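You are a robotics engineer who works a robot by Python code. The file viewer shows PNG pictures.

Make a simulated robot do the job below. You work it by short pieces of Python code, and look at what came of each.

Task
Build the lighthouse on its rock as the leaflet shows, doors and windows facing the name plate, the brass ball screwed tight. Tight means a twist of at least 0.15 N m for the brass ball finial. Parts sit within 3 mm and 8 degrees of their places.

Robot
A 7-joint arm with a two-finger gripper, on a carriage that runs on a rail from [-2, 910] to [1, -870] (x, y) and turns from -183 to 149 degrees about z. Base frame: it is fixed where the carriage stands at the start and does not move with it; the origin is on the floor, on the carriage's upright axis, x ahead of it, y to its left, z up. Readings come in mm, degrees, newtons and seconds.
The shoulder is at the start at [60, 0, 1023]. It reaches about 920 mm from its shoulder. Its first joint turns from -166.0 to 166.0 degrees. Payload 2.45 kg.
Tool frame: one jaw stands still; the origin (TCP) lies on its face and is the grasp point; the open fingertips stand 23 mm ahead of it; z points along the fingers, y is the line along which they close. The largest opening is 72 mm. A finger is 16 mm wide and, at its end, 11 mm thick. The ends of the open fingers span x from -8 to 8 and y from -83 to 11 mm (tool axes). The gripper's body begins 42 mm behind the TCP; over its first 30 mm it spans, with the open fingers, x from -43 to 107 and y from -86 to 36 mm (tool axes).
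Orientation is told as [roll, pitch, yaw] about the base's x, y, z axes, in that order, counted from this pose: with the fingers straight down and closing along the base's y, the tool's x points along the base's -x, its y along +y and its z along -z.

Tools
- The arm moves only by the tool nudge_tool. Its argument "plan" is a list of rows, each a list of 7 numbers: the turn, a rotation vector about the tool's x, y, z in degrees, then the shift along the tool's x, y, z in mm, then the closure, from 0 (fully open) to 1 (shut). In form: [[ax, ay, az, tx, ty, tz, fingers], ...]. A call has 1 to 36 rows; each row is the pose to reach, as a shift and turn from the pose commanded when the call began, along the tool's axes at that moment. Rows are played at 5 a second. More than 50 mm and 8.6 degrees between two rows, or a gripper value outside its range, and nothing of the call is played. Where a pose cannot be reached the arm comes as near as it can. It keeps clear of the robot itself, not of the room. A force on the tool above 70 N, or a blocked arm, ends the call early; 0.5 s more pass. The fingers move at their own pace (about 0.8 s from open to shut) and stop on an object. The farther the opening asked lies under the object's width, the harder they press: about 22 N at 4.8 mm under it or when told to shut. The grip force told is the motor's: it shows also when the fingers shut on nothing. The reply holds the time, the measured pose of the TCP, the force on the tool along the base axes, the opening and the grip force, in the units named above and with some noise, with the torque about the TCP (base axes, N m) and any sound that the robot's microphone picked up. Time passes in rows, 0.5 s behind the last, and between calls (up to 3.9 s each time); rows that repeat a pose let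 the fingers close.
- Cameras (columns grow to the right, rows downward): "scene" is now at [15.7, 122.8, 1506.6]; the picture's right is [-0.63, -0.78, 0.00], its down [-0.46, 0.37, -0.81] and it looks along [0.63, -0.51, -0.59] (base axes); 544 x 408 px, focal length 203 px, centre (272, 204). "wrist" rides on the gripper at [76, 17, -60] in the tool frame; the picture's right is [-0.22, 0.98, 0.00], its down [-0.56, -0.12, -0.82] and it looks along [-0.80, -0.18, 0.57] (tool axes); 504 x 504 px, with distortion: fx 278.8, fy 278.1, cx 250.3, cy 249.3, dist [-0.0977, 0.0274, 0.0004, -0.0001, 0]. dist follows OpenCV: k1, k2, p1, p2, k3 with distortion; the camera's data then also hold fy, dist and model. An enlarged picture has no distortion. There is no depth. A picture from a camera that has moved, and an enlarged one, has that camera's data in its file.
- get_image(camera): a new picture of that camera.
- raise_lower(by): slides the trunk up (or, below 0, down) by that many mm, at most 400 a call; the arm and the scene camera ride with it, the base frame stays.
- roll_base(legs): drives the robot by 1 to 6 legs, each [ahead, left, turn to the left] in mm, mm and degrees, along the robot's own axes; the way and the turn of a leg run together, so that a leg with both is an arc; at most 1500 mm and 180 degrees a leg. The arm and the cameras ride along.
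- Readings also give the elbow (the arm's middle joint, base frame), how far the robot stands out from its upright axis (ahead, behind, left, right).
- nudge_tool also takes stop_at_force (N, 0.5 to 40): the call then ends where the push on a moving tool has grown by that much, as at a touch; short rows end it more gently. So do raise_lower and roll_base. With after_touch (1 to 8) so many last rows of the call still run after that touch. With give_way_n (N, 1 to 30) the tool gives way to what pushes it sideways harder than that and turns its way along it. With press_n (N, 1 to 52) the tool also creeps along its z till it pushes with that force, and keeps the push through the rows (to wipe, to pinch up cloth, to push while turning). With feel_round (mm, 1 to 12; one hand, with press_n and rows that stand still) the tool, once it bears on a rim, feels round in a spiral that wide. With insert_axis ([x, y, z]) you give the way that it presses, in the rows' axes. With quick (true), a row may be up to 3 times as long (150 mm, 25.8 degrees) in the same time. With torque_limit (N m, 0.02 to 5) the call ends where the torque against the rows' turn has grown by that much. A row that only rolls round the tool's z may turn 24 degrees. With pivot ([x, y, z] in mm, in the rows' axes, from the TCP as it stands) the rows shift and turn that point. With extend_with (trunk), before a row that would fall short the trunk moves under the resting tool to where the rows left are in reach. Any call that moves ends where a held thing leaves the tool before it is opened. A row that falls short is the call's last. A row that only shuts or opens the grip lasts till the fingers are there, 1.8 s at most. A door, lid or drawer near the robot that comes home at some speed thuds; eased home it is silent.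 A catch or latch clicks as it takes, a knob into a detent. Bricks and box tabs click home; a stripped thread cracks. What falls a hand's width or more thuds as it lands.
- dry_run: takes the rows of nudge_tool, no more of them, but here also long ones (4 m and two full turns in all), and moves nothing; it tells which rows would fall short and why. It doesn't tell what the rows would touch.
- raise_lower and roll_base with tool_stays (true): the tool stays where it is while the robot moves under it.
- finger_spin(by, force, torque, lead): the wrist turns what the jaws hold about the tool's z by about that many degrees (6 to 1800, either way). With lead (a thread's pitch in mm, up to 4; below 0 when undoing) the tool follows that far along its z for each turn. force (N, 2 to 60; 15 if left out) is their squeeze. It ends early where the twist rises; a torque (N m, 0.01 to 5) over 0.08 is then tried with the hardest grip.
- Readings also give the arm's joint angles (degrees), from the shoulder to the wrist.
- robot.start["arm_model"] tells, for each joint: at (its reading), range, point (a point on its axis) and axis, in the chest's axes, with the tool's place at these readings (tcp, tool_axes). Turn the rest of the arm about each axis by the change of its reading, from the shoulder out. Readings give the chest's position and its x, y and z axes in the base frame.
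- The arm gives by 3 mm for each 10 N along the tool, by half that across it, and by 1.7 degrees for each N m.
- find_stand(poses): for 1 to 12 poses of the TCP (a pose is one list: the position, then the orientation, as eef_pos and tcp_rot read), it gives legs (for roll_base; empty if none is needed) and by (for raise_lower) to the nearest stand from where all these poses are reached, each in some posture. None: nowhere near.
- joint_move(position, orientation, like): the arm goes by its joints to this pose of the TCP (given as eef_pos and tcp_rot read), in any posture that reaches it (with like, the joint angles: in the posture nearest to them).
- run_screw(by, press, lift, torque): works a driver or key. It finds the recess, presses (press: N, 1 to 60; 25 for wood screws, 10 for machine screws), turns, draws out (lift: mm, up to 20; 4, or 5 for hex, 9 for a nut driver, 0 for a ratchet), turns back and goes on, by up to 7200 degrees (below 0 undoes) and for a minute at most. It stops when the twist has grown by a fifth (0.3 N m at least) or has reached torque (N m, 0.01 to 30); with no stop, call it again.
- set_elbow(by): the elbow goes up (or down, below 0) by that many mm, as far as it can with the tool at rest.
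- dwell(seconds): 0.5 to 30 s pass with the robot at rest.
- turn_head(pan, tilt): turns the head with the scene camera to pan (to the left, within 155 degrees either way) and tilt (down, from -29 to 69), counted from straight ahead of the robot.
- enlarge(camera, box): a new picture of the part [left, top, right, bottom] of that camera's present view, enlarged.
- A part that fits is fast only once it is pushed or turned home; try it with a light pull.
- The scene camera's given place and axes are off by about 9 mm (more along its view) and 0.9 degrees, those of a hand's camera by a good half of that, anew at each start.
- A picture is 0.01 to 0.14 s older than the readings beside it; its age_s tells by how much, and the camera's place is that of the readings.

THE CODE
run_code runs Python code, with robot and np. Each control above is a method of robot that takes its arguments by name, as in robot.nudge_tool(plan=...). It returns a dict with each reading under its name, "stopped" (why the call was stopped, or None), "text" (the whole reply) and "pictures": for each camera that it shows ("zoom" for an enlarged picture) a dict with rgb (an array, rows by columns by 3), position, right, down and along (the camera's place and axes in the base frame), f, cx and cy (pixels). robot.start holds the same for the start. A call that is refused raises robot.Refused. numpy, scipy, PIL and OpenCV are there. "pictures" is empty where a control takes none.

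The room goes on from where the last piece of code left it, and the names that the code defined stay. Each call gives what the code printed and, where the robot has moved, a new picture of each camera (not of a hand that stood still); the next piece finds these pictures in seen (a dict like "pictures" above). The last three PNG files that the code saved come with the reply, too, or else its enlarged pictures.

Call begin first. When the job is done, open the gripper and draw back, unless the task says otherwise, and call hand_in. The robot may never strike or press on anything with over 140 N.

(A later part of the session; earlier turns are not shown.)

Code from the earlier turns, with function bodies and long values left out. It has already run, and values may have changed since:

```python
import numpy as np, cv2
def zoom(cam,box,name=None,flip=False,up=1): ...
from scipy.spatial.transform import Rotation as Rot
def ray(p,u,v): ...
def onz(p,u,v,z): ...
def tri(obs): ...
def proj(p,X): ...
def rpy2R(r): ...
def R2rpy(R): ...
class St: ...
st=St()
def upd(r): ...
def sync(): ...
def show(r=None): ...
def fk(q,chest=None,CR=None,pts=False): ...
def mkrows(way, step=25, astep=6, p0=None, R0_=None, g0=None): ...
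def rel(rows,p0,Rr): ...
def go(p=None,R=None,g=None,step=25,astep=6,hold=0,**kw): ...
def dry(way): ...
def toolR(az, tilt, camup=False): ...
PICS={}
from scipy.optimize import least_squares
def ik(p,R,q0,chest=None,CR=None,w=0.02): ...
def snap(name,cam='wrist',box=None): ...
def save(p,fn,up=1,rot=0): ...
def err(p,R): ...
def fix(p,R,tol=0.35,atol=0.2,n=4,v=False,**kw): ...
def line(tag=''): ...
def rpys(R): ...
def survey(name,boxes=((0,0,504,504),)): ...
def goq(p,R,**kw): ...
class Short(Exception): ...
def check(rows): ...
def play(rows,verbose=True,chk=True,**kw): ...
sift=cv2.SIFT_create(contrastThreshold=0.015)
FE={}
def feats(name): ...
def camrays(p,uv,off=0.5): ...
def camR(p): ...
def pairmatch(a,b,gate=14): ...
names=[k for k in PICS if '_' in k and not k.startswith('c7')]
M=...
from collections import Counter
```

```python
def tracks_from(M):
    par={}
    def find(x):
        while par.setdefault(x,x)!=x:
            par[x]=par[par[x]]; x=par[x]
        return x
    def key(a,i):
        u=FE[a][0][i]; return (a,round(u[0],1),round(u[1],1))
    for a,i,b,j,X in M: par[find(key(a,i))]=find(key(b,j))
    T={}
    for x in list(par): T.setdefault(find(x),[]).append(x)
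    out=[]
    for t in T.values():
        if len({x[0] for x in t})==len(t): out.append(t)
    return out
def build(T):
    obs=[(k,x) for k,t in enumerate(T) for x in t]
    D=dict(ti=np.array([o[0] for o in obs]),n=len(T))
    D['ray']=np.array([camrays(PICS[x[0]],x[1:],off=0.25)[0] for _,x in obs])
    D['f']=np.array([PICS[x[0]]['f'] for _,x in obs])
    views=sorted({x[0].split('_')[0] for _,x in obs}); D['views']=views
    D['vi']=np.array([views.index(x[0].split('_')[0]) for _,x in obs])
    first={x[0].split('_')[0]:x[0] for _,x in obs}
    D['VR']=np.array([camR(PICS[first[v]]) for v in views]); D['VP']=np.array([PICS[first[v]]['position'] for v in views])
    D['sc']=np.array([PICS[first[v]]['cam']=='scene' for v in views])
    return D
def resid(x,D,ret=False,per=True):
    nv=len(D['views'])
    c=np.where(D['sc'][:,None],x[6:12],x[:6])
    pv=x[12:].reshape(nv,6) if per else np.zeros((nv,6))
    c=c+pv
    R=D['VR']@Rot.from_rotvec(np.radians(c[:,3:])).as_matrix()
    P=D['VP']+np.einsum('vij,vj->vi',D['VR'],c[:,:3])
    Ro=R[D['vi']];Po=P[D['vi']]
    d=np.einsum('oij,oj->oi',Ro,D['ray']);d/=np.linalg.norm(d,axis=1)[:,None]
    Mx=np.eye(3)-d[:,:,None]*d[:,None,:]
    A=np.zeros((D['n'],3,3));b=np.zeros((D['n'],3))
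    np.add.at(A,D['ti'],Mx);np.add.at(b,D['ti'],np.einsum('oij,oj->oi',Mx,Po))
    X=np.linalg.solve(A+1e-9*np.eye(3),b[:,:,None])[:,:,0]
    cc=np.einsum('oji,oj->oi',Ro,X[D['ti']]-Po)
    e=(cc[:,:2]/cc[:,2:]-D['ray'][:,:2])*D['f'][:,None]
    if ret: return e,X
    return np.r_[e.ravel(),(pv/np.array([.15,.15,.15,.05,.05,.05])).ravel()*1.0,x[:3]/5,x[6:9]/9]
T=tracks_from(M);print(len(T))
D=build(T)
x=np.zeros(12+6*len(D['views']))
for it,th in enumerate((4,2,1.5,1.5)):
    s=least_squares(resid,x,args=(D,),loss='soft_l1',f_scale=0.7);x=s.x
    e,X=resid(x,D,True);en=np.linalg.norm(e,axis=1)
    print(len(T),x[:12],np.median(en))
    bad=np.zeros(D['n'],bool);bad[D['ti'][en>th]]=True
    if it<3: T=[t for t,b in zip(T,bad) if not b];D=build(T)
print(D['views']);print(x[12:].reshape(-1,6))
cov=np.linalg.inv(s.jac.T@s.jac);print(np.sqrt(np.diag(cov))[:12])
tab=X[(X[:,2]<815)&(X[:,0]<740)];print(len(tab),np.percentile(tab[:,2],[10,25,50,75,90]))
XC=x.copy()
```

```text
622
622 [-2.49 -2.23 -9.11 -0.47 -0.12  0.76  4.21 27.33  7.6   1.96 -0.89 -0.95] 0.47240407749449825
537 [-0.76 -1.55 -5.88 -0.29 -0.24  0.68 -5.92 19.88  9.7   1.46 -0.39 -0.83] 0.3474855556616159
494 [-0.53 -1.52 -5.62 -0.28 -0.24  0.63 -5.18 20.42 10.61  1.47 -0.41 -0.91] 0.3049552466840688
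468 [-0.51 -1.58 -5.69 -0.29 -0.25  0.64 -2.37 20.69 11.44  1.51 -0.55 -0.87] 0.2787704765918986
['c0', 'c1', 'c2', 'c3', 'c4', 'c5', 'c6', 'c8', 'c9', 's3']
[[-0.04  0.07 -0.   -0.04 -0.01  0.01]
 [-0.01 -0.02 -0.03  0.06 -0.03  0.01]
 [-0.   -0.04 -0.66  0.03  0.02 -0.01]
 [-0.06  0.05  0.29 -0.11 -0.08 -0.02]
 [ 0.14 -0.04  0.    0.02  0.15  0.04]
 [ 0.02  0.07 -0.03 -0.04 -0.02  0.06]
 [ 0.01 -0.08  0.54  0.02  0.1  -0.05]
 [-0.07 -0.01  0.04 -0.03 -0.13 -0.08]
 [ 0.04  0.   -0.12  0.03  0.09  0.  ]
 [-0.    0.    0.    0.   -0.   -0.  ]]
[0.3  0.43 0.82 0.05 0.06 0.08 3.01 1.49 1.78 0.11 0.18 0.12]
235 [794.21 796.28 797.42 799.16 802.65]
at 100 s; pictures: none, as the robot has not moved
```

```python
CAL={'wrist':XC[:6].copy(),'scene':XC[6:12].copy()}
def cam(p):
    c=CAL[p['cam']];R=camR(p)
    return np.array(p['position'])+R@c[:3], R@Rot.from_rotvec(np.radians(c[3:])).as_matrix()
def P2(p,X):
    o,R=cam(p); q=dict(p); q.update(position=o,right=R[:,0],down=R[:,1],along=R[:,2]); return proj(q,X)
def RAY(p,uv):
    o,R=cam(p); d=camrays(p,uv,off=0)@R.T; return o,d/np.linalg.norm(d,axis=1)[:,None]
def ONZ(p,uv,z):
    o,d=RAY(p,uv); r=o+d*((z-o[2])/d[:,2])[:,None]; return r[0] if len(r)==1 else r
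def TRI(obs):
    A=np.zeros((3,3));b=np.zeros(3);rs=[]
    for p,u,v in obs:
        o,d=RAY(p,[u,v]);d=d[0];Mx=np.eye(3)-np.outer(d,d);A+=Mx;b+=Mx@o;rs.append((Mx,o))
    x=np.linalg.solve(A,b)
    return x,[round(float(np.linalg.norm(Mx@(x-o))),2) for Mx,o in rs]
def t2w(p,X): return np.atleast_2d(X)@p['tR'].T+p['tp']
def draw(p,pts=(),lines=(),up=2,col=(0,255,0)):
    im=cv2.resize(p['rgb'],None,fx=up,fy=up,interpolation=cv2.INTER_CUBIC)
    for L in lines:
        uv=(P2(p,L)*up-0.5)*16
        cv2.polylines(im,[uv.round().astype(np.int32)],False,col,1,cv2.LINE_AA,4)
    for X in pts:
        u,v=(P2(p,X)[0]*up-0.5)
        cv2.drawMarker(im,(int(round(u)),int(round(v))),col,cv2.MARKER_CROSS,14,1)
    return im
def fingerlines(p,gap):
    L=[]
    for y in (0,-gap):
        L.append(t2w(p,[[8,y,-20],[8,y,23],[-8,y,23],[-8,y,-20]]))
    return L
p=snap('f0',box=(50,190,140,280)); save(draw(p,lines=fingerlines(p,st.last['finger_gap'])),'a.png')
go(g=0.65,hold=5);p=snap('f1',box=(170,165,290,285)); save(draw(p,lines=fingerlines(p,st.last['finger_gap'])),'b.png')
go(g=1,hold=5);p=snap('f2',box=(200,165,300,265)); save(draw(p,lines=fingerlines(p,st.last['finger_gap'])),'c.png')
go(g=0,hold=5)
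```

```text
TEXT: mean force: [0.02, -0.06, 0.04]
t 101.7 pos [420.4, -399.3, 1151.4] rot [0.1, 35.0, -110.1] F [-0.2, -0.4, -0.8] M [0.0, 0.0, 0.0] gap 24.8 gf 0.1 stopped None
   q [51.2, 36.2, -10.6, 66.2, -12.3, 126.8, 4.0] elbow [220.7, -212.2, 1328.3]
TEXT: mean force: [-0.07, 0.09, -0.07]
t 103.5 pos [420.4, -399.3, 1151.4] rot [0.1, 35.0, -110.1] F [0.1, -0.3, -0.2] M [-0.02, -0.01, 0.03] gap 0.0 gf 18.3 stopped None
   q [51.2, 36.2, -10.6, 66.2, -12.3, 126.8, 4.0] elbow [220.7, -212.2, 1328.3]
TEXT: mean force: [0.07, -0.11, 0.1]
t 105.5 pos [420.4, -399.3, 1151.4] rot [0.1, 35.0, -110.1] F [-0.2, 0.9, -0.5] M [0.04, 0.01, -0.01] gap 71.9 gf 0.1 stopped None
   q [51.2, 36.2, -10.6, 66.2, -12.3, 126.8, 4.0] elbow [220.7, -212.2, 1328.3]
at 106 s; pictures: scene, wrist, a.png, b.png, c.png
```

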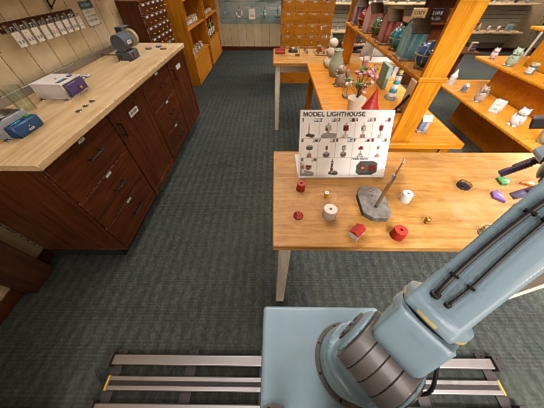

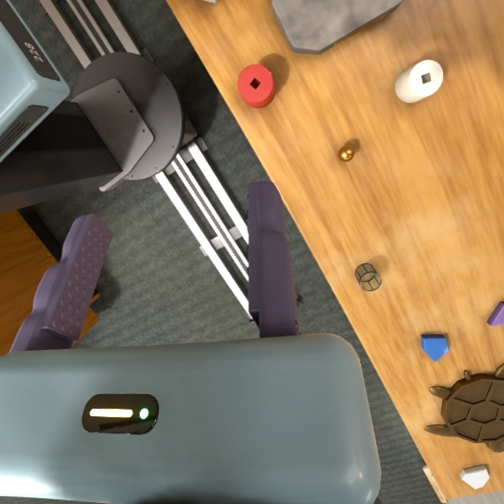

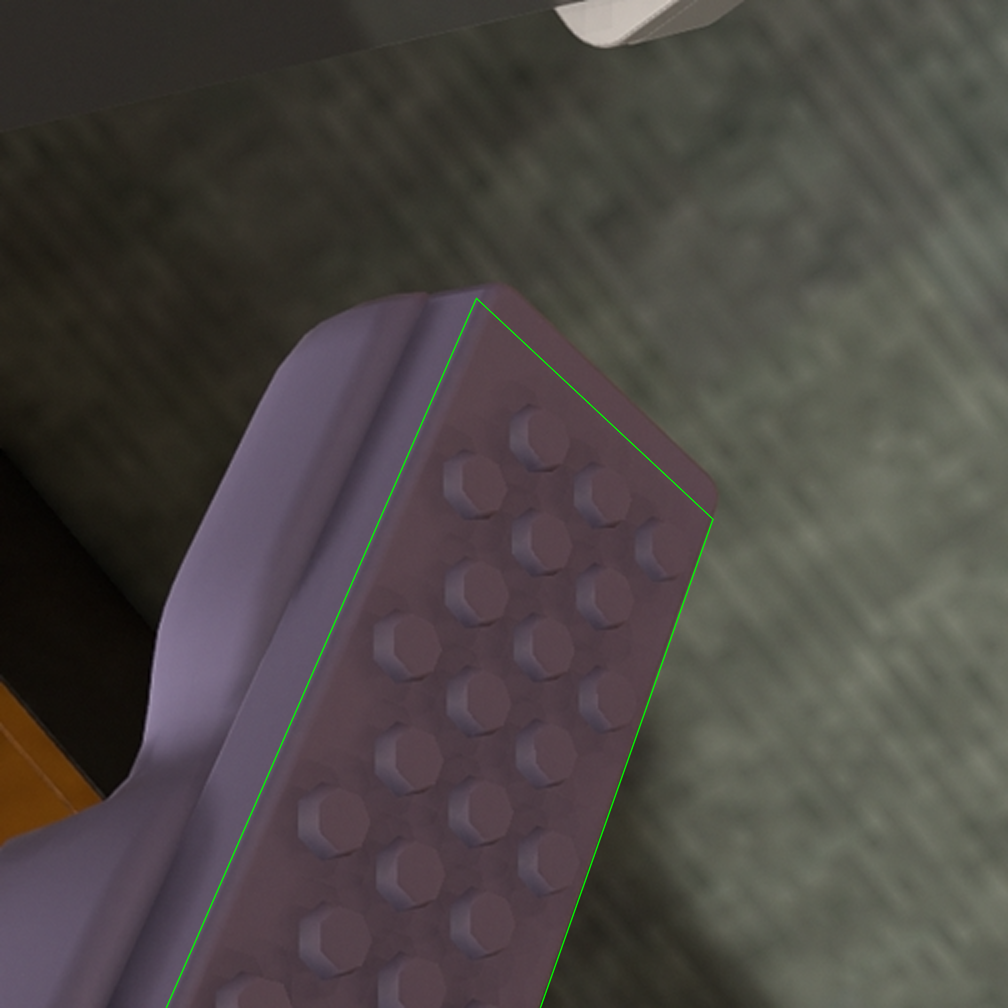

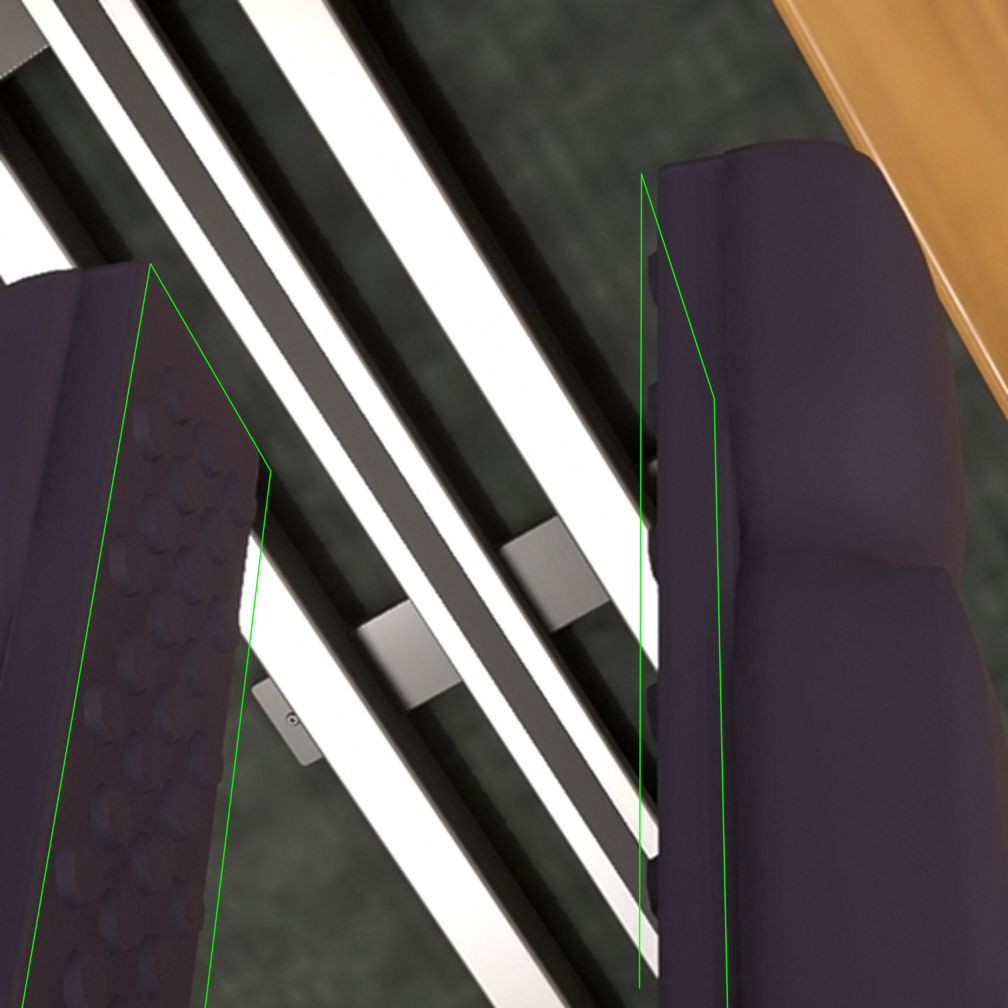

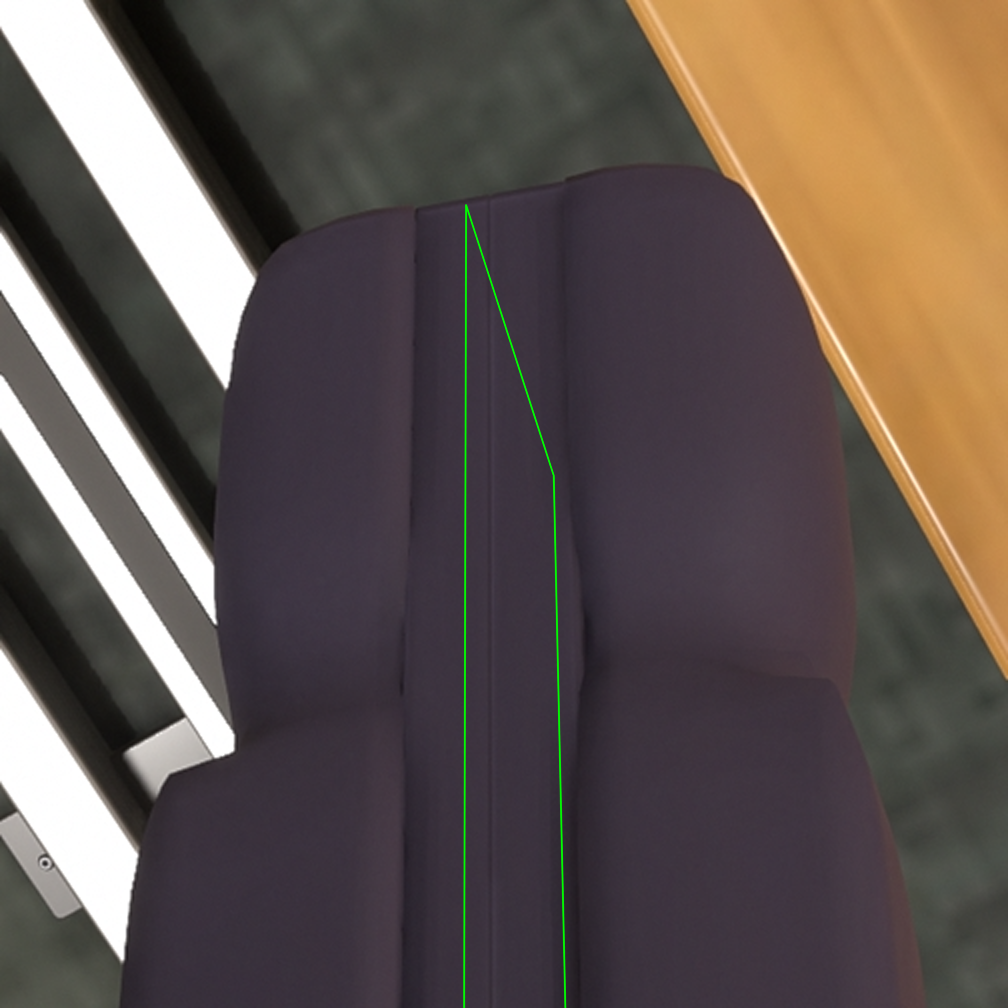

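```python
OB=dict(
redA=[('c5',237,111),('c6',269,117),('c3',439,26),('c8',341,26),('c9',256,83),('c2',314,75)],
white1=[('c5',428,152),('c6',478,32),('c3',316,152),('c4',293,168)],
white2=[('c5',202,244),('c6',300,259),('c4',47,84),('c8',426,165),('c9',426,78)],
redB=[('c5',487,235),('c3',200,184),('c2',185,330)],
lens=[('c5',415,215),('c3',256,134),('c2',205,257)],
roof=[('c3',291,236),('c4',360,208),('c0',262,117)],
ball=[('c5',162,174),('c6',231,215),('c8',333,155),('c9',346,154),('c2',259,10)],
glass=[('c5',45,169),('c6',137,265),('c9',368,276)],
gal=[('c8',361,306),('s3',464.5,184.5)],
rod=[('c5',300,290),('c6',447,197),('c4',42,129)])
POS={}
for k,o in OB.items():
    X,e=TRI([(PICS[n],u+.5,v+.5) for n,u,v in o]);POS[k]=X;print(k,X,e)
def ortho(p,c,half=40,n=400):
    # top view on plane z=c[2]; image up=+x, left=+y
    g=(np.arange(n)+.5)/n*2*half-half
    Y,Xx=np.meshgrid(-g,-g)
    W=np.stack([c[0]+Xx,c[1]+Y,np.full_like(Xx,c[2])],-1).reshape(-1,3)
    uv=(P2(p,W)-0.5).reshape(n,n,2).astype(np.float32)
    return cv2.remap(p['rgb'],uv[...,0],uv[...,1],cv2.INTER_CUBIC)
def best(c,k=3,pref='c'):
    L=[]
    for n,p in PICS.items():
        if '_' not in n or 'cam' not in p or not n.startswith(pref) or n.startswith('c7'): continue
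        o,R=cam(p);d=(c-o)@R
        uv=P2(p,c)[0];h,w=p['rgb'].shape[:2]
        if d[2]>50 and 30<uv[0]<w-30 and 30<uv[1]<h-30: L.append((p['f']/d[2],n))
    L.sort(reverse=True);out=[]
    for s,n in L:
        if n.split('_')[0] not in [a.split('_')[0] for a in out]: out.append(n)
    return out[:k]
rows=[]
for k in ('white1','redA','white2','redB'):
    ns=best(POS[k],4);print(k,ns)
    ims=[ortho(PICS[n],POS[k],50,300) for n in ns]+[np.zeros((300,300,3),np.uint8)]*(4-len(ns))
    rows.append(np.hstack(ims))
save(np.vstack(rows),'a.png')
```

```text
redA [ 450.99 -287.15  839.43] [0.93, 0.55, 0.88, 1.15, 0.67, 1.56]
white1 [548.18 -42.44 841.22] [1.08, 0.37, 0.29, 1.09]
white2 [ 638.6 -392.6  841.5] [0.97, 1.31, 0.54, 1.67, 1.25]
redB [696.    64.06 841.66] [1.65, 0.73, 1.32]
lens [650.93 -45.37 825.79] [1.73, 1.37, 2.93]
roof [539.15  85.38 820.84] [3.08, 3.19, 1.11]
ball [ 515.97 -431.22  814.6 ] [1.38, 0.31, 1.37, 0.9, 0.72]
glass [ 464.37 -621.33  826.01] [1.43, 1.28, 0.44]
gal [ 723.24 -701.93  814.98] [0.7, 0.7]
rod [ 573.29 -235.76 1067.09] [0.4, 0.09, 0.49]
white1 ['c5_1', 'c4_1', 'c3_1', 'c2_1']
redA ['c8_2', 'c6_1', 'c9_2', 'c2_1']
white2 ['c9_1', 'c4_0', 'c8_1', 'c2_2']
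redB ['c1_0', 'c3_0', 'c0_1']
at 106 s; pictures: a.png
```

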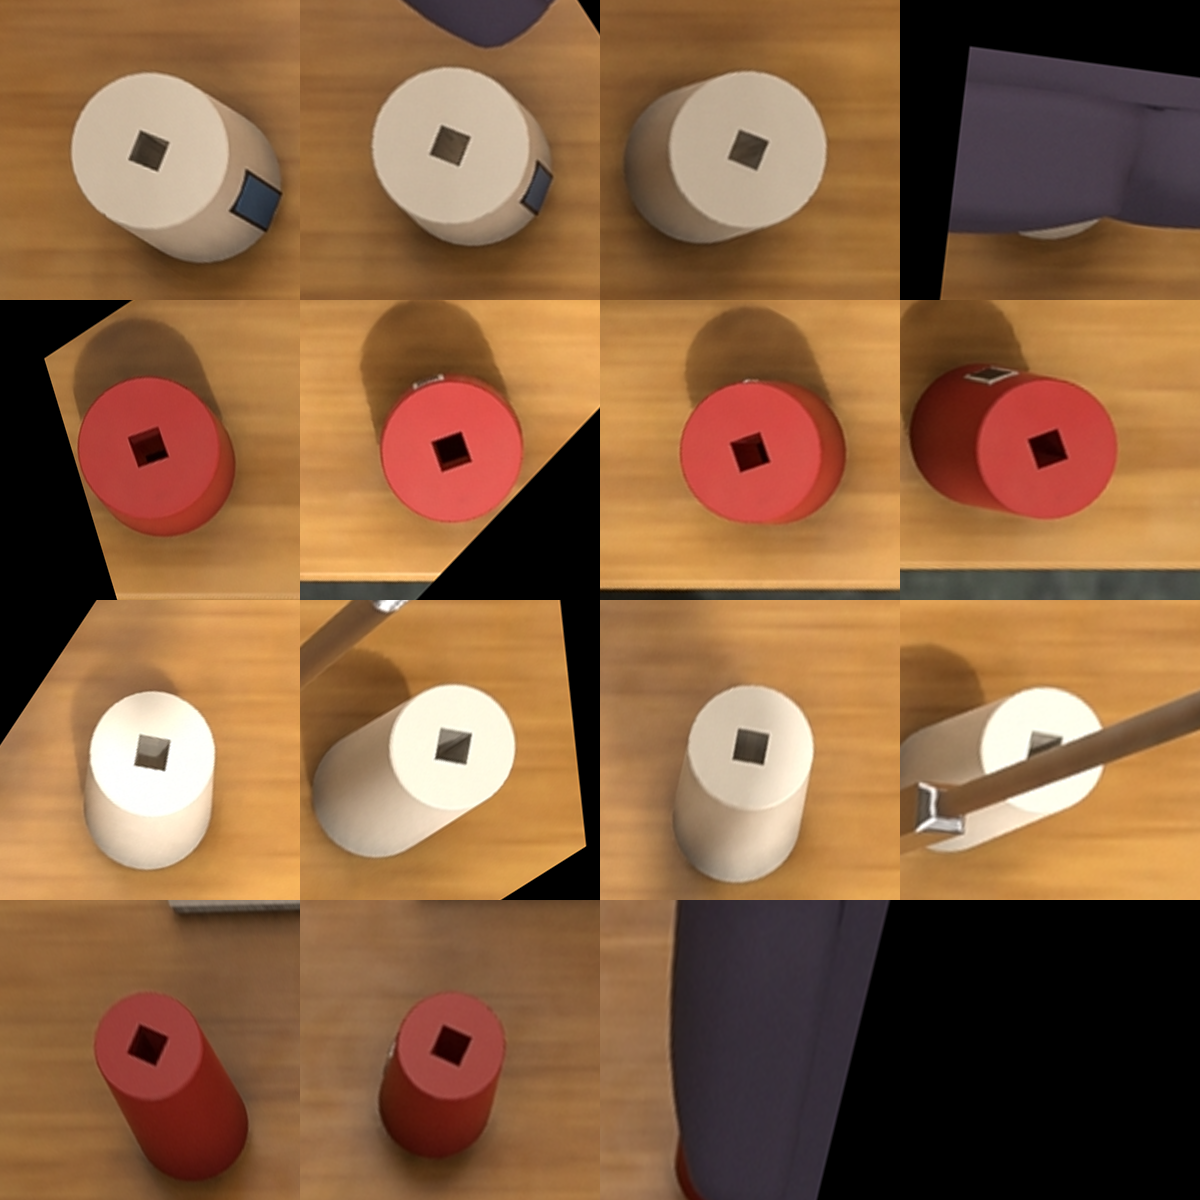

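```python
def tcp_for(C,R,loc): return np.array(C,float)-R@np.array(loc,float)
def zoomat(name,X,half_mm=35,cam_='wrist',minhalf=42):
    p=snap('tmp',cam_); o,R=cam(p); d=(np.array(X)-o)@R
    u,v=P2(p,X)[0]; h=max(minhalf,half_mm*p['f']/d[2]*1.1)
    H,W=p['rgb'].shape[:2]; hv=h*H/W
    u=np.clip(u,h,W-h);v=np.clip(v,hv,H-hv)
    return snap(name,cam_,(u-h,v-hv,u+h,v+hv))
def upto(z):
    if st.p[2]<z-1: goq([st.p[0],st.p[1],z],st.R)
C=POS['redA']
R=toolR(70,48,True); goq(tcp_for(C+[0,0,120],R,[0,-36,10]),R); show(); zoomat('d0_0',C)
for i,(az,tl,h,y) in enumerate([(70,48,45,-36),(30,48,45,-30),(50,25,45,-45),(100,30,50,-25),(100,58,50,-40),(70,62,50,-36)]):
    R=toolR(az,tl,True)
    try:
        goq(tcp_for(C+[0,0,h],R,[0,y,10]),R); upd(robot.dwell(seconds=0.5)); show(); zoomat(f'd{i+1}_0',C)
    except Short as e: print(i,e)
ks=[k for k in PICS if k.startswith('d')];print(ks)
ims=[cv2.resize(PICS[k]['rgb'],(336,336)) for k in ks];ims+=[ims[0]*0]*(9-len(ims))
save(np.vstack([np.hstack(ims[i:i+3]) for i in (0,3,6)]),'a.png')
```

```text
t 107.8 pos [482.9, -308.0, 966.3] rot [0.0, 48.0, -110.0] F [-0.4, -0.2, 0.5] M [-0.01, 0.01, 0.02] gap 71.9 gf 0.1 stopped None
   q [42.8, 45.4, -10.0, 88.6, 16.5, 99.1, 5.9] elbow [287.3, -219.8, 1282.7]
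t 109.2 pos [484.5, -306.8, 888.3] rot [-0.1, 48.0, -110.1] F [0.7, -0.3, -0.5] M [0.02, -0.02, -0.01] gap 71.9 gf 0.0 stopped None
   q [42.8, 52.7, -9.9, 89.4, 21.9, 91.8, 3.2] elbow [307.5, -240.8, 1239.8]
t 111.4 pos [459.9, -316.0, 890.2] rot [-0.2, 48.2, -150.2] F [0.4, 0.1, -0.3] M [0.01, 0.02, 0.0] gap 71.9 gf 0.1 stopped None
   q [42.0, 44.8, -15.8, 111.8, 61.5, 70.5, 10.6] elbow [286.6, -216.0, 1285.4]
t 113.7 pos [485.7, -319.9, 891.8] rot [0.0, 25.3, -130.1] F [0.0, -0.5, 0.0] M [-0.01, 0.01, -0.01] gap 71.9 gf 0.1 stopped None
   q [28.8, 46.0, -24.5, 99.5, 36.4, 65.8, 26.0] elbow [329.7, -164.6, 1281.6]
t 116.4 pos [479.3, -286.7, 897.7] rot [0.1, 30.1, -79.9] F [0.2, 0.7, -0.7] M [0.01, -0.03, -0.01] gap 71.9 gf 0.0 stopped None
   q [32.9, 48.6, -12.8, 89.3, 4.0, 84.6, -4.2] elbow [332.1, -186.7, 1265.1]
t 118.3 pos [492.1, -287.8, 894.8] rot [0.7, 58.0, -79.6] F [0.3, -1.3, -0.1] M [-0.02, 0.01, 0.01] gap 71.9 gf 0.0 stopped None
   q [43.3, 61.0, -1.0, 72.3, -10.4, 121.2, -16.6] elbow [328.2, -257.8, 1185.1]
t 120.5 pos [482.2, -306.9, 894.7] rot [0.5, 62.1, -109.8] F [0.4, 0.6, 0.1] M [-0.01, 0.02, 0.01] gap 71.9 gf 0.0 stopped None
   q [45.9, 56.9, -8.8, 86.1, 20.3, 107.6, -6.6] elbow [305.2, -262.2, 1214.6]
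['d0_0', 'd1_0', 'd2_0', 'd3_0', 'd4_0', 'd5_0', 'd6_0']
at 120 s; pictures: scene, wrist, a.png
```

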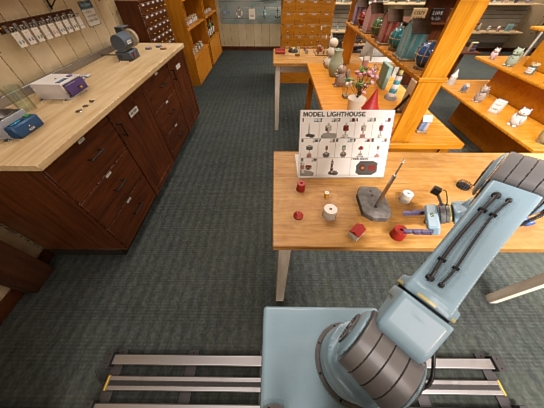

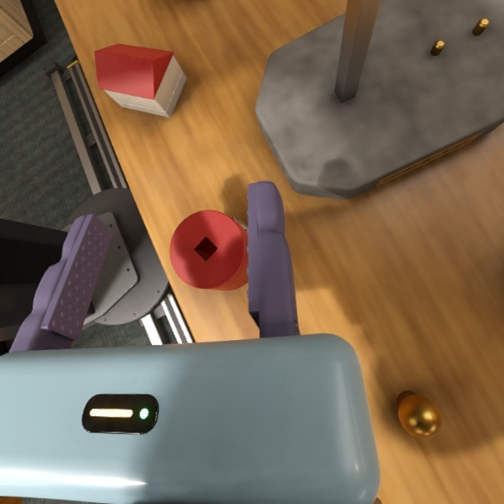

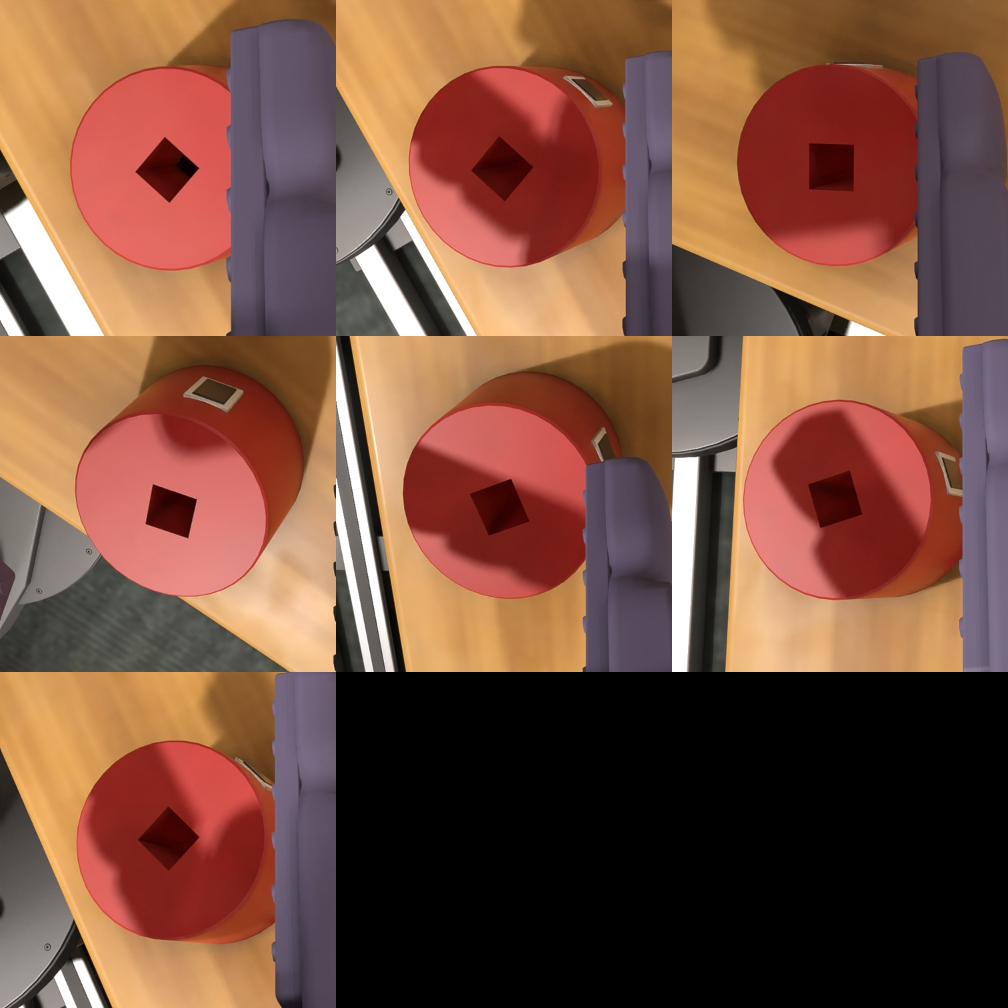

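```python
from scipy.ndimage import map_coordinates, gaussian_filter
def square(c,a,ang,n=7,Rm=None):
    # returns sample points, tangents
    P=[];Tn=[]
    for k in range(4):
        t=np.radians(ang+90*k);nv=np.array([np.cos(t),np.sin(t),0]);tv=np.array([-np.sin(t),np.cos(t),0])
        for s in np.linspace(-.36,.36,n): P.append(nv*a/2+tv*s*a);Tn.append(tv)
    P=np.array(P);Tn=np.array(Tn)
    if Rm is not None: P=P@Rm.T;Tn=Tn@Rm.T
    return P+c,Tn
def circle(c,d,n=48,Rm=None,a0=0,a1=360):
    t=np.radians(np.linspace(a0,a1,n,endpoint=False))
    P=np.c_[np.cos(t),np.sin(t),0*t]*d/2;Tn=np.c_[-np.sin(t),np.cos(t),0*t]
    if Rm is not None: P=P@Rm.T;Tn=Tn@Rm.T
    return P+c,Tn
def sqline(c,a,ang,Rm=None):
    t=np.radians(ang+45+90*np.arange(5));P=np.c_[np.cos(t),np.sin(t),0*t]*a/2**.5
    return (P if Rm is None else P@Rm.T)+c
def cirline(c,d,Rm=None):
    P=circle(c,d,72,Rm)[0];return np.r_[P,P[:1]]
def gimg(p):
    if 'g' not in p: p['g']=np.sqrt(gaussian_filter(p['rgb'].astype(np.float32),(0.8,0.8,0))+8)*16
    return p['g']
def findedges(p,P,Tn,rmm):
    uv=P2(p,P);t=P2(p,P+Tn*0.05)-uv;t/=np.linalg.norm(t,axis=1)[:,None];nv=np.c_[t[:,1],-t[:,0]]
    o,R=cam(p);sc=p['f']/np.mean((P-o)@R[:,2]);r=max(2.5,rmm*sc)
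    s=np.arange(-r,r+.01,.25);G=gimg(p)
    S=uv[:,None,:]+s[None,:,None]*nv[:,None,:]
    V=0
    for dt in(-1,0,1):
        Q=S+dt*t[:,None,:]-0.5
        V=V+np.stack([map_coordinates(G[...,c],[Q[...,1],Q[...,0]],order=1,mode='nearest') for c in range(3)],-1)
    V=gaussian_filter(V,(0,2,0))
    g=np.linalg.norm(np.gradient(V,axis=1),axis=2)
    j=np.argmax(g*(1-0.3*(s/r)**2),axis=1);gm=g[np.arange(len(j)),j]
    ok=(j>1)&(j<len(s)-2)&(gm>0.7)&(uv[:,0]>2)&(uv[:,1]>2)&(uv[:,0]<G.shape[1]-2)&(uv[:,1]<G.shape[0]-2)
    return uv+s[j][:,None]*nv,nv,ok,sc
def efit(model,x0,views,rs=(2,1,0.5,0.3),free=None,ret=False):
    x=np.array(x0,float);free=np.arange(len(x)) if free is None else np.array(free)
    for rmm in rs:
        E=[findedges(p,*model(x,p),rmm) for p in views]
        def f(y):
            xx=x.copy();xx[free]=y;out=[]
            for p,(e,nv,ok,sc) in zip(views,E):
                out.append((((P2(p,model(xx,p)[0])-e)*nv).sum(1))[ok])
            return np.concatenate(out)
        s=least_squares(f,x[free],loss='cauchy',f_scale=0.7);x[free]=s.x
    q=(round(float(np.median(abs(s.fun))),2),round(float(np.mean(abs(s.fun)<1)),2),len(s.fun))
    return (x,q,E) if ret else (x,q)
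mhole=lambda x,p: square(x[:3],x[3],x[4])
def mtop(x,p):
    a=square(x[:3],x[3],x[4]);b=circle(x[:3],x[5]);return np.r_[a[0],b[0]],np.r_[a[1],b[1]]
HX={}
for k in ks+['c8_2','c6_1','c9_2','c2_1']:
    x,q=efit(mhole,[*C,10.7,18],[PICS[k]],free=[0,1,3,4]);HX[k]=x;print(k,x,q)
```

```text
d0_0 [ 450.12 -287.27  839.43   10.73   19.46] (0.02, 1.0, 28)
d1_0 [ 449.9  -286.45  839.43   10.84   19.58] (0.01, 1.0, 28)
d2_0 [ 451.01 -286.17  839.43   10.87   19.61] (0.05, 1.0, 21)
d3_0 [ 449.78 -286.99  839.43   10.6    19.46] (0.0, 1.0, 28)
d4_0 [ 449.45 -287.48  839.43   10.79   19.3 ] (0.01, 1.0, 28)
d5_0 [ 449.07 -286.17  839.43   10.78   19.54] (0.0, 1.0, 28)
d6_0 [ 450.81 -286.41  839.43   10.74   19.39] (0.0, 1.0, 28)
c8_2 [ 452.04 -286.54  839.43   10.46   19.66] (0.02, 1.0, 28)
c6_1 [ 450.33 -287.7   839.43   10.16   19.03] (0.02, 1.0, 28)
c9_2 [ 450.21 -287.17  839.43   10.13   19.74] (0.01, 1.0, 28)
c2_1 [ 451.28 -286.5   839.43   10.11   19.52] (0.02, 1.0, 28)
at 120 s; pictures: none, as the robot has not moved
```

```python
HOBS={k:P2(PICS[k],HX[k][:3])[0] for k in HX}
FO=[('f0',[8,-72.1,23],(497/2,282/2)),('f0',[-8,-72.1,23],(721/2,490/2)),('f1',[8,-24.8,23],(75,131.5)),('f1',[-8,-24.8,23],(130,229)),('f1',[8,0,23],(659/2,83)),('f2',[8,0,23],(491/2,99))]
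def fc(y,useF=True):
    CAL['wrist']=y[:6];out=[]
    for k,uv in HOBS.items():
        p=PICS[k];o,R=cam(p);d=(y[6:9]-o)@R[:,2]
        out+=list((P2(p,y[6:9])[0]-uv)/p['f']*d/(0.1+d*0.001))
    if useF:
      for k,X,uv in FO:
        p=PICS[k];out+=list((P2(p,t2w(p,X))[0]-uv)/p['f']*115/0.5)
    out+=list((y[3:6]-XC[3:6])/0.08);out+=list((y[:3]-XC[:3])/1.5)
    return np.array(out)
for useF in(False,True):
    s=least_squares(fc,np.r_[XC[:6],C],args=(useF,));print(s.x,np.sqrt(np.diag(np.linalg.inv(s.jac.T@s.jac))));print(s.fun)
    CAL['wrist']=s.x[:6]
    for k in HOBS: print(k,ONZ(PICS[k],HOBS[k],s.x[8])-s.x[6:9])
```

```text
[  -0.34   -1.01   -5.99   -0.18   -0.25    0.58  450.73 -286.97  841.58] [0.35 0.27 0.58 0.06 0.07 0.06 0.17 0.17 0.47]
[-0.76 -1.72  0.32 -0.28 -0.42  1.66 -1.11 -0.62  2.39 -0.46  2.38  1.74
 -2.71  0.1  -2.81  1.44  1.52  0.27  0.37 -0.9   1.08 -2.39  1.39 -0.03
 -0.74  0.11  0.38 -0.2 ]
d0_0 [-0.05 -0.62  0.  ]
d1_0 [-0.11 -0.02  0.  ]
d2_0 [0.44 0.04 0.  ]
d3_0 [ 0.04 -0.31  0.  ]
d4_0 [-0.64 -0.12  0.  ]
d5_0 [-0.69  0.44  0.  ]
d6_0 [ 0.67 -0.33  0.  ]
c8_2 [0.83 0.71 0.  ]
c6_1 [-0.57 -0.43  0.  ]
c9_2 [-0.32 -0.22  0.  ]
c2_1 [0.65 1.01 0.  ]
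[  -0.72   -0.85   -6.09   -0.16   -0.21    0.57  450.59 -286.95  841.94] [0.26 0.2  0.46 0.05 0.06 0.06 0.15 0.14 0.41]
[-0.78 -1.75  0.4  -0.41 -0.05  1.82 -0.81 -0.14  2.6  -0.51  2.4   1.16
 -2.67 -0.29 -2.71  1.57  1.54  0.08  0.25 -0.78  1.48 -2.56 -0.99  0.41
 -0.14  1.55  0.55 -0.79  1.44  0.51 -1.41 -0.01 -1.72 -0.22  1.63  0.53
 -0.78 -0.14  0.48 -0.26]
d0_0 [-0.06 -0.63  0.  ]
d1_0 [-0.15 -0.04  0.  ]
d2_0 [0.44 0.15 0.  ]
d3_0 [ 0.1  -0.18  0.  ]
d4_0 [-0.69 -0.14  0.  ]
d5_0 [-0.68  0.28  0.  ]
d6_0 [ 0.62 -0.41  0.  ]
c8_2 [0.78 0.74 0.  ]
c6_1 [-0.52 -0.49  0.  ]
c9_2 [-0.25 -0.2   0.  ]
c2_1 [0.84 1.05 0.  ]
at 120 s; pictures: none, as the robot has not moved
```

```python
C=s.x[6:9].copy();POS['redA']=C.copy()
R=st.R.copy();base=st.p.copy()
def meas():
    p=zoomat('tmp2',C,20);x,q=efit(mhole,[*C,10.7,19.5],[p],free=[0,1,3,4]);return x
for d in ([0,0,0],[0,0,0],[2,0,0],[0,0,0],[-2,0,0],[0,0,0],[0,2,0],[0,-2,0],[0,0,0],[0,0,20],[0,0,0],[-10,-10,0],[0,0,0]):
    goq(base+d,R);x=meas();print(d,'read',st.mp-base-d,'hole',x[:2]-C[:2],x[3:],st.last['chest position'])
```

```text
TEXT: mean force: [0.13, -0.42, 0.01]
[0, 0, 0] read [0.4  0.86 0.47] hole [ 0.68 -0.41] [10.64 19.54] [1.2, -0.4, 1023.3]
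TEXT: mean force: [-0.05, 0.28, -0.28]
[0, 0, 0] read [0.4  0.86 0.47] hole [ 0.69 -0.42] [10.64 19.5 ] [1.2, -0.4, 1023.3]
[2, 0, 0] read [ 1.6  -0.54 -0.13] hole [-0.68 -1.35] [10.72 19.52] [1.2, -0.4, 1023.3]
[0, 0, 0] read [ 1.2   0.06 -0.43] hole [-0.76  0.06] [10.72 19.52] [1.2, -0.4, 1023.3]
[-2, 0, 0] read [ 0.8   0.36 -0.13] hole [0.02 0.03] [10.64 19.52] [1.1, -0.4, 1023.3]
[0, 0, 0] read [ 1.6   1.26 -1.13] hole [0.93 0.99] [10.68 19.51] [1.3, -0.3, 1023.3]
[0, 2, 0] read [ 0.1   1.26 -1.13] hole [1.46 0.27] [10.69 19.51] [1.2, -0.3, 1023.3]
[0, -2, 0] read [ 1.1   0.66 -2.23] hole [0.41 0.23] [10.68 19.43] [1.2, -0.5, 1023.3]
[0, 0, 0] read [ 1.3  -0.14 -1.53] hole [0.13 0.04] [10.61 19.45] [1.2, -0.3, 1023.3]
[0, 0, 20] read [ 2.7   1.06 -0.63] hole [0.91 0.45] [10.66 19.56] [1.1, -0.4, 1023.3]
[0, 0, 0] read [ 3.    3.16 -3.43] hole [ 1.14 -0.06] [10.67 19.62] [1.3, -0.5, 1023.3]
[-10, -10, 0] read [ 1.3   2.46 -1.53] hole [ 0.47 -0.29] [10.66 19.49] [1.4, -0.3, 1023.3]
[0, 0, 0] read [ 2.6   1.56 -2.13] hole [-0.77 -0.4 ] [10.66 19.53] [1.1, -0.5, 1023.3]
at 128 s; pictures: scene, wrist, 247_zoom.png, 250_zoom.png, 253_zoom.png
```

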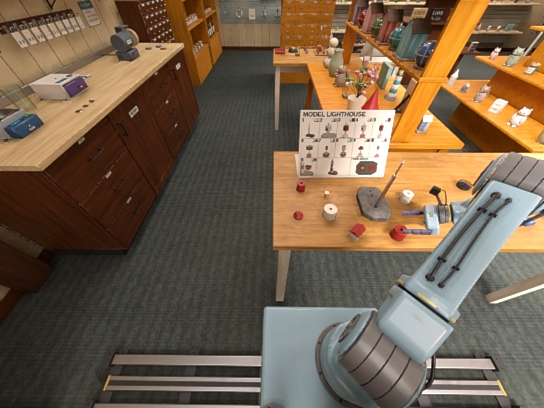

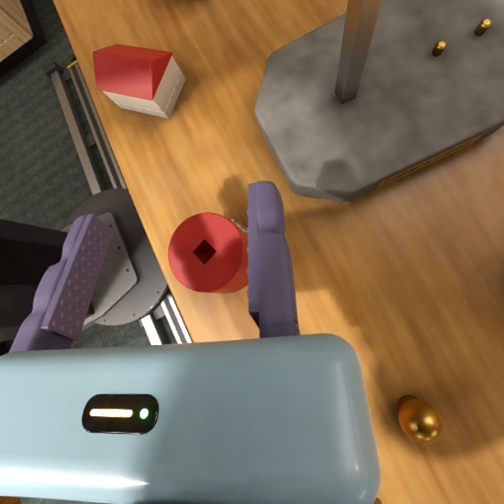

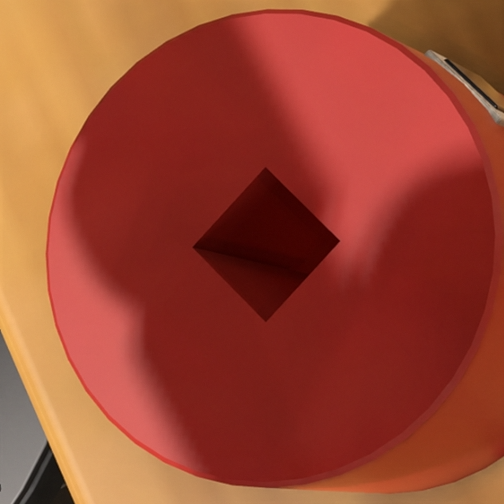

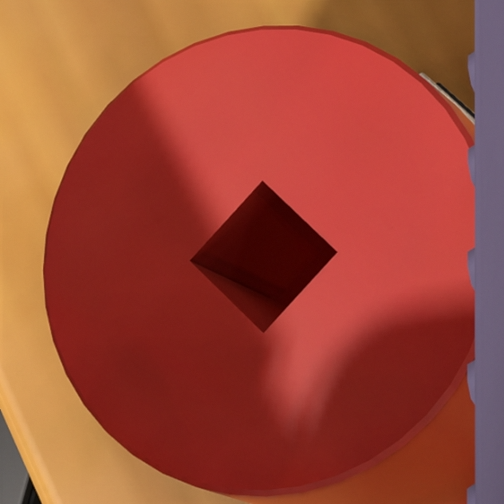

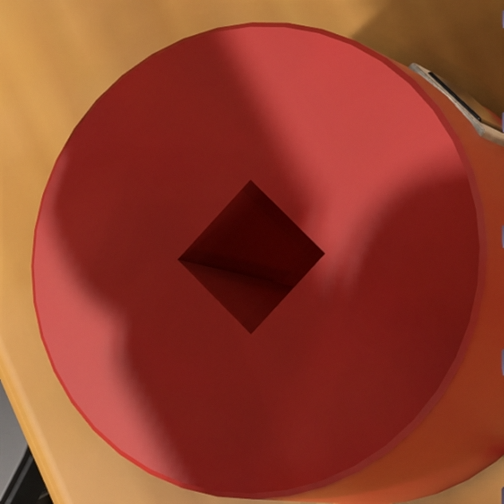

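```python
x,q=efit(mtop,[*C,10.7,19.5,47],[PICS['tmp2']],free=[0,1,3,4,5]);print(x,q);DT=x[5];AH=x[3]
def truepos():
    p=zoomat('tmp2',C,27);x,q=efit(mtop,[*C,AH,19.5,DT],[p],free=[0,1,2,4],rs=(3,1.5,0.5,0.3));return st.mp-(x[:3]-C)
def q1(p,R=None,n=1,**kw): return play([(np.array(p,float),st.R if R is None else R,st.grip)]*n,verbose=False,chk=False,**kw)
t0=truepos();c0=st.p.copy();print(st.mp-t0)
def rep(tag):
    t=truepos();print(tag,st.last['time'],'cmd',st.p-c0,'true-cmd',t-t0-(st.p-c0),'read-true',st.mp-t)
for i in range(8): q1(st.p+[0.3,0,0]);rep('x.3')
for i in range(8): q1(st.p+[0,0,-1]);rep('z-1')
for i in range(6): q1(st.p+[0,0,2]);rep('z+2')
```

```text
[ 449.76 -287.27  841.94   10.65   19.42   45.83] (0.59, 0.76, 76)
[-0.84 -0.33 -0.02]
x.3 127.9 cmd [0.3 0.  0. ] true-cmd [-0.39 -0.13  0.09] read-true [-0.86 -0.2  -0.1 ]
x.3 128.2 cmd [0.6 0.  0. ] true-cmd [-0.8  -0.32 -0.05] read-true [-0.74 -0.11 -0.06]
x.3 128.8 cmd [0.9 0.  0. ] true-cmd [-3.54 -0.49  0.79] read-true [1.79 0.06 0.09]
x.3 129.1 cmd [1.2 0.  0. ] true-cmd [-3.44 -0.25  0.72] read-true [ 1.4  -0.08  0.16]
x.3 129.5 cmd [1.5 0.  0. ] true-cmd [-1.19 -1.42  2.15] read-true [-0.35  0.39  0.03]
x.3 129.8 cmd [1.8 0.  0. ] true-cmd [-1.59 -1.38  2.36] read-true [-0.25  0.45 -0.08]
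x.3 130.1 cmd [2.1 0.  0. ] true-cmd [-1.78 -1.38  2.33] read-true [-0.26  0.45 -0.05]
x.3 130.5 cmd [2.4 0.  0. ] true-cmd [-2.54 -1.57  1.17] read-true [-0.21 -0.16  0.61]
z-1 131.0 cmd [ 2.4  0.  -1. ] true-cmd [-2.54 -1.69  1.68] read-true [ 0.1   0.26 -0.2 ]
z-1 131.4 cmd [ 2.4  0.  -2. ] true-cmd [-3.61 -0.8   0.88] read-true [ 0.67 -0.03  0.2 ]
z-1 132.0 cmd [ 2.4  0.  -3. ] true-cmd [-1.03 -1.8   0.53] read-true [-1.41 -0.03 -0.55]
z-1 132.5 cmd [ 2.4  0.  -4. ] true-cmd [-0.71  0.41  2.86] read-true [-0.33 -1.53 -1.18]
z-1 133.0 cmd [ 2.4  0.  -5. ] true-cmd [-3.45 -1.73  1.27] read-true [-0.29  1.   -0.19]
z-1 133.5 cmd [ 2.4  0.  -6. ] true-cmd [-2.85 -0.94  1.19] read-true [-0.09 -0.39 -0.4 ]
z-1 134.0 cmd [ 2.4  0.  -7. ] true-cmd [-1.27  0.31  1.  ] read-true [ 0.23 -2.24 -1.02]
z-1 134.6 cmd [ 2.4  0.  -8. ] true-cmd [-3.04 -2.6  -1.3 ] read-true [0.   0.17 0.98]
z+2 135.3 cmd [ 2.4  0.  -6. ] true-cmd [-2.19 -0.78 -0.95] read-true [-0.35  0.25  0.43]
z+2 135.7 cmd [ 2.4  0.  -4. ] true-cmd [-0.46 -1.67  0.1 ] read-true [-0.69 -0.26  0.09]
z+2 136.3 cmd [ 2.4  0.  -2. ] true-cmd [-1.92 -0.86  1.1 ] read-true [ 0.28  0.23 -0.32]
z+2 136.9 cmd [2.4 0.  0. ] true-cmd [-0.94 -1.22  0.59] read-true [-0.2  -0.2  -0.61]
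z+2 137.3 cmd [2.4 0.  2. ] true-cmd [-1.18  0.42  1.23] read-true [-0.16 -0.75  0.85]
z+2 137.9 cmd [2.4 0.  4. ] true-cmd [-0.94 -0.52  1.37] read-true [-0.7   0.69 -0.19]
at 138 s; pictures: scene, wrist, 316_zoom.png, 319_zoom.png, 322_zoom.png
```

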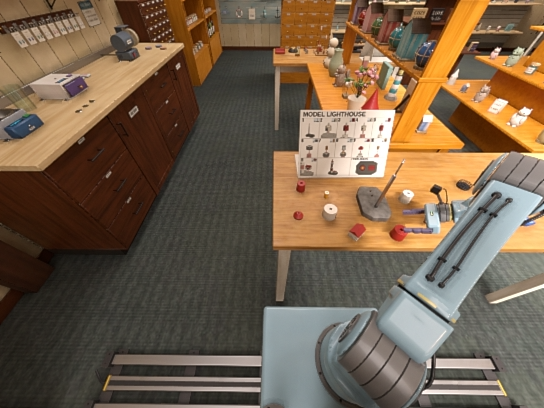

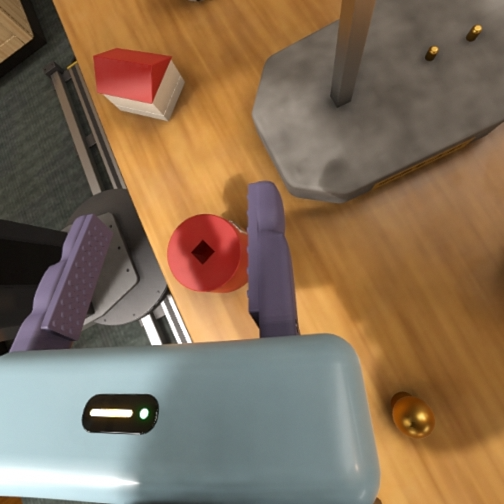

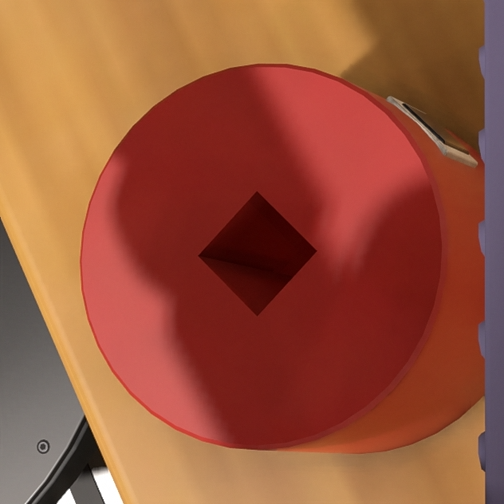

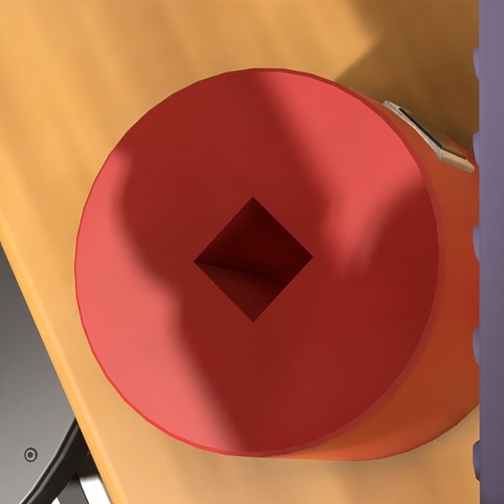

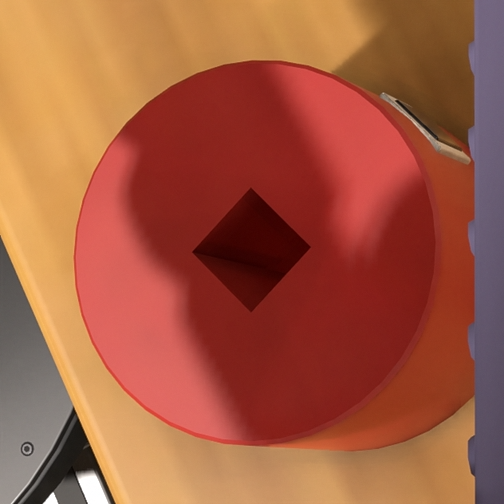

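```python
def lift(by,**kw):
    z0=st.last['chest position'][2]
    r=upd(robot.raise_lower(by=float(by),**kw))
    dz=r['chest position'][2]-z0
    st.p=st.p+np.array([0,0,dz])
    if r['stopped']: print('STOP:',r['stopped'])
    return r
rep('start')
for by in (10,10,-10,-5,-2,-1,30,-32):
    r=lift(by);rep(f'lift {by} ch={r["chest position"]}')
print(r['text'])
for by in (10,-10):
    r=lift(by,stop_at_force=2);rep(f'lift saf {by} ch={r["chest position"]}')
```

```text
start 137.9 cmd [2.4 0.  4. ] true-cmd [-0.95 -0.52  1.37] read-true [-0.69  0.69 -0.18]
lift 10 ch=[0.1, -0.5, 1032.1] 138.8 cmd [ 2.4  0.  12.8] true-cmd [-1.91 -0.69  0.84] read-true [0.27 0.06 1.14]
lift 10 ch=[-0.4, -0.7, 1043.6] 139.6 cmd [ 2.4  0.  24.3] true-cmd [-2.84 -0.35 -2.79] read-true [ 1.2  -0.28  3.47]
lift -10 ch=[0.9, -0.0, 1031.9] 140.4 cmd [ 2.4  0.  12.6] true-cmd [-1.46 -0.61  2.21] read-true [-0.58 -0.02  0.17]
lift -5 ch=[0.8, 0.2, 1027.5] 141.2 cmd [2.4 0.  8.2] true-cmd [-0.05  1.07  1.13] read-true [-1.19 -1.2  -0.15]
lift -2 ch=[0.9, 0.2, 1027.5] 141.8 cmd [2.4 0.  8.2] true-cmd [-2.76 -0.31 -1.37] read-true [ 0.12 -0.82  0.16]
lift -1 ch=[1.0, 0.2, 1027.5] 142.4 cmd [2.4 0.  8.2] true-cmd [-1.56  0.14 -2.67] read-true [-1.18 -0.17 -0.05]
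lift 30 ch=[0.5, 0.3, 1054.6] 143.5 cmd [ 2.4  0.  35.3] true-cmd [-3.74 -0.99 -1.05] read-true [ 1.8  -0.54  2.74]
lift -32 ch=[0.2, -0.3, 1022.9] 144.5 cmd [2.4 0.  3.6] true-cmd [-1.06 -1.47  1.83] read-true [-1.08  0.34 -0.64]
time: 144.5
eef_pos: [485.5, -307.0, 896.8]
tcp_rot: [0.5, 62.1, -109.8]
ft_force: [1.0, 0.5, -0.7]
moment: [0.01, -0.02, 0.03]
finger_gap: 71.9
grasp_force: 0.0
joint angles: [45.3, 56.9, -9.4, 85.8, 20.4, 108.4, -6.7]
elbow: [306.1, -259.3, 1213.7]
trunk travel left (down, up): [-506.0, 84.0]
robot x, y, heading: [-3.1, 1.1, 0.1]
stands out: [514.0, 228.0, 1120.0, 1080.0]
chest position: [0.2, -0.3, 1022.9]
chest axes: [[1.0, 0.0, 0.0], [0.0, 1.0, 0.0], [0.0, 0.0, 1.0]]
head pan, tilt: [-0.1, 50.0]
lift saf 10 ch=[-0.1, 0.0, 1030.9] 145.7 cmd [ 2.4  0.  11.6] true-cmd [-3.12 -1.92  2.35] read-true [ 0.38  0.09 -0.07]
lift saf -10 ch=[-0.1, -0.4, 1023.5] 147.1 cmd [2.4 0.  4.2] true-cmd [-2.17 -0.91  1.29] read-true [ 0.52 -0.02  0.59]
at 147 s; pictures: scene, wrist, 349_zoom.png, 352_zoom.png, 355_zoom.png
```

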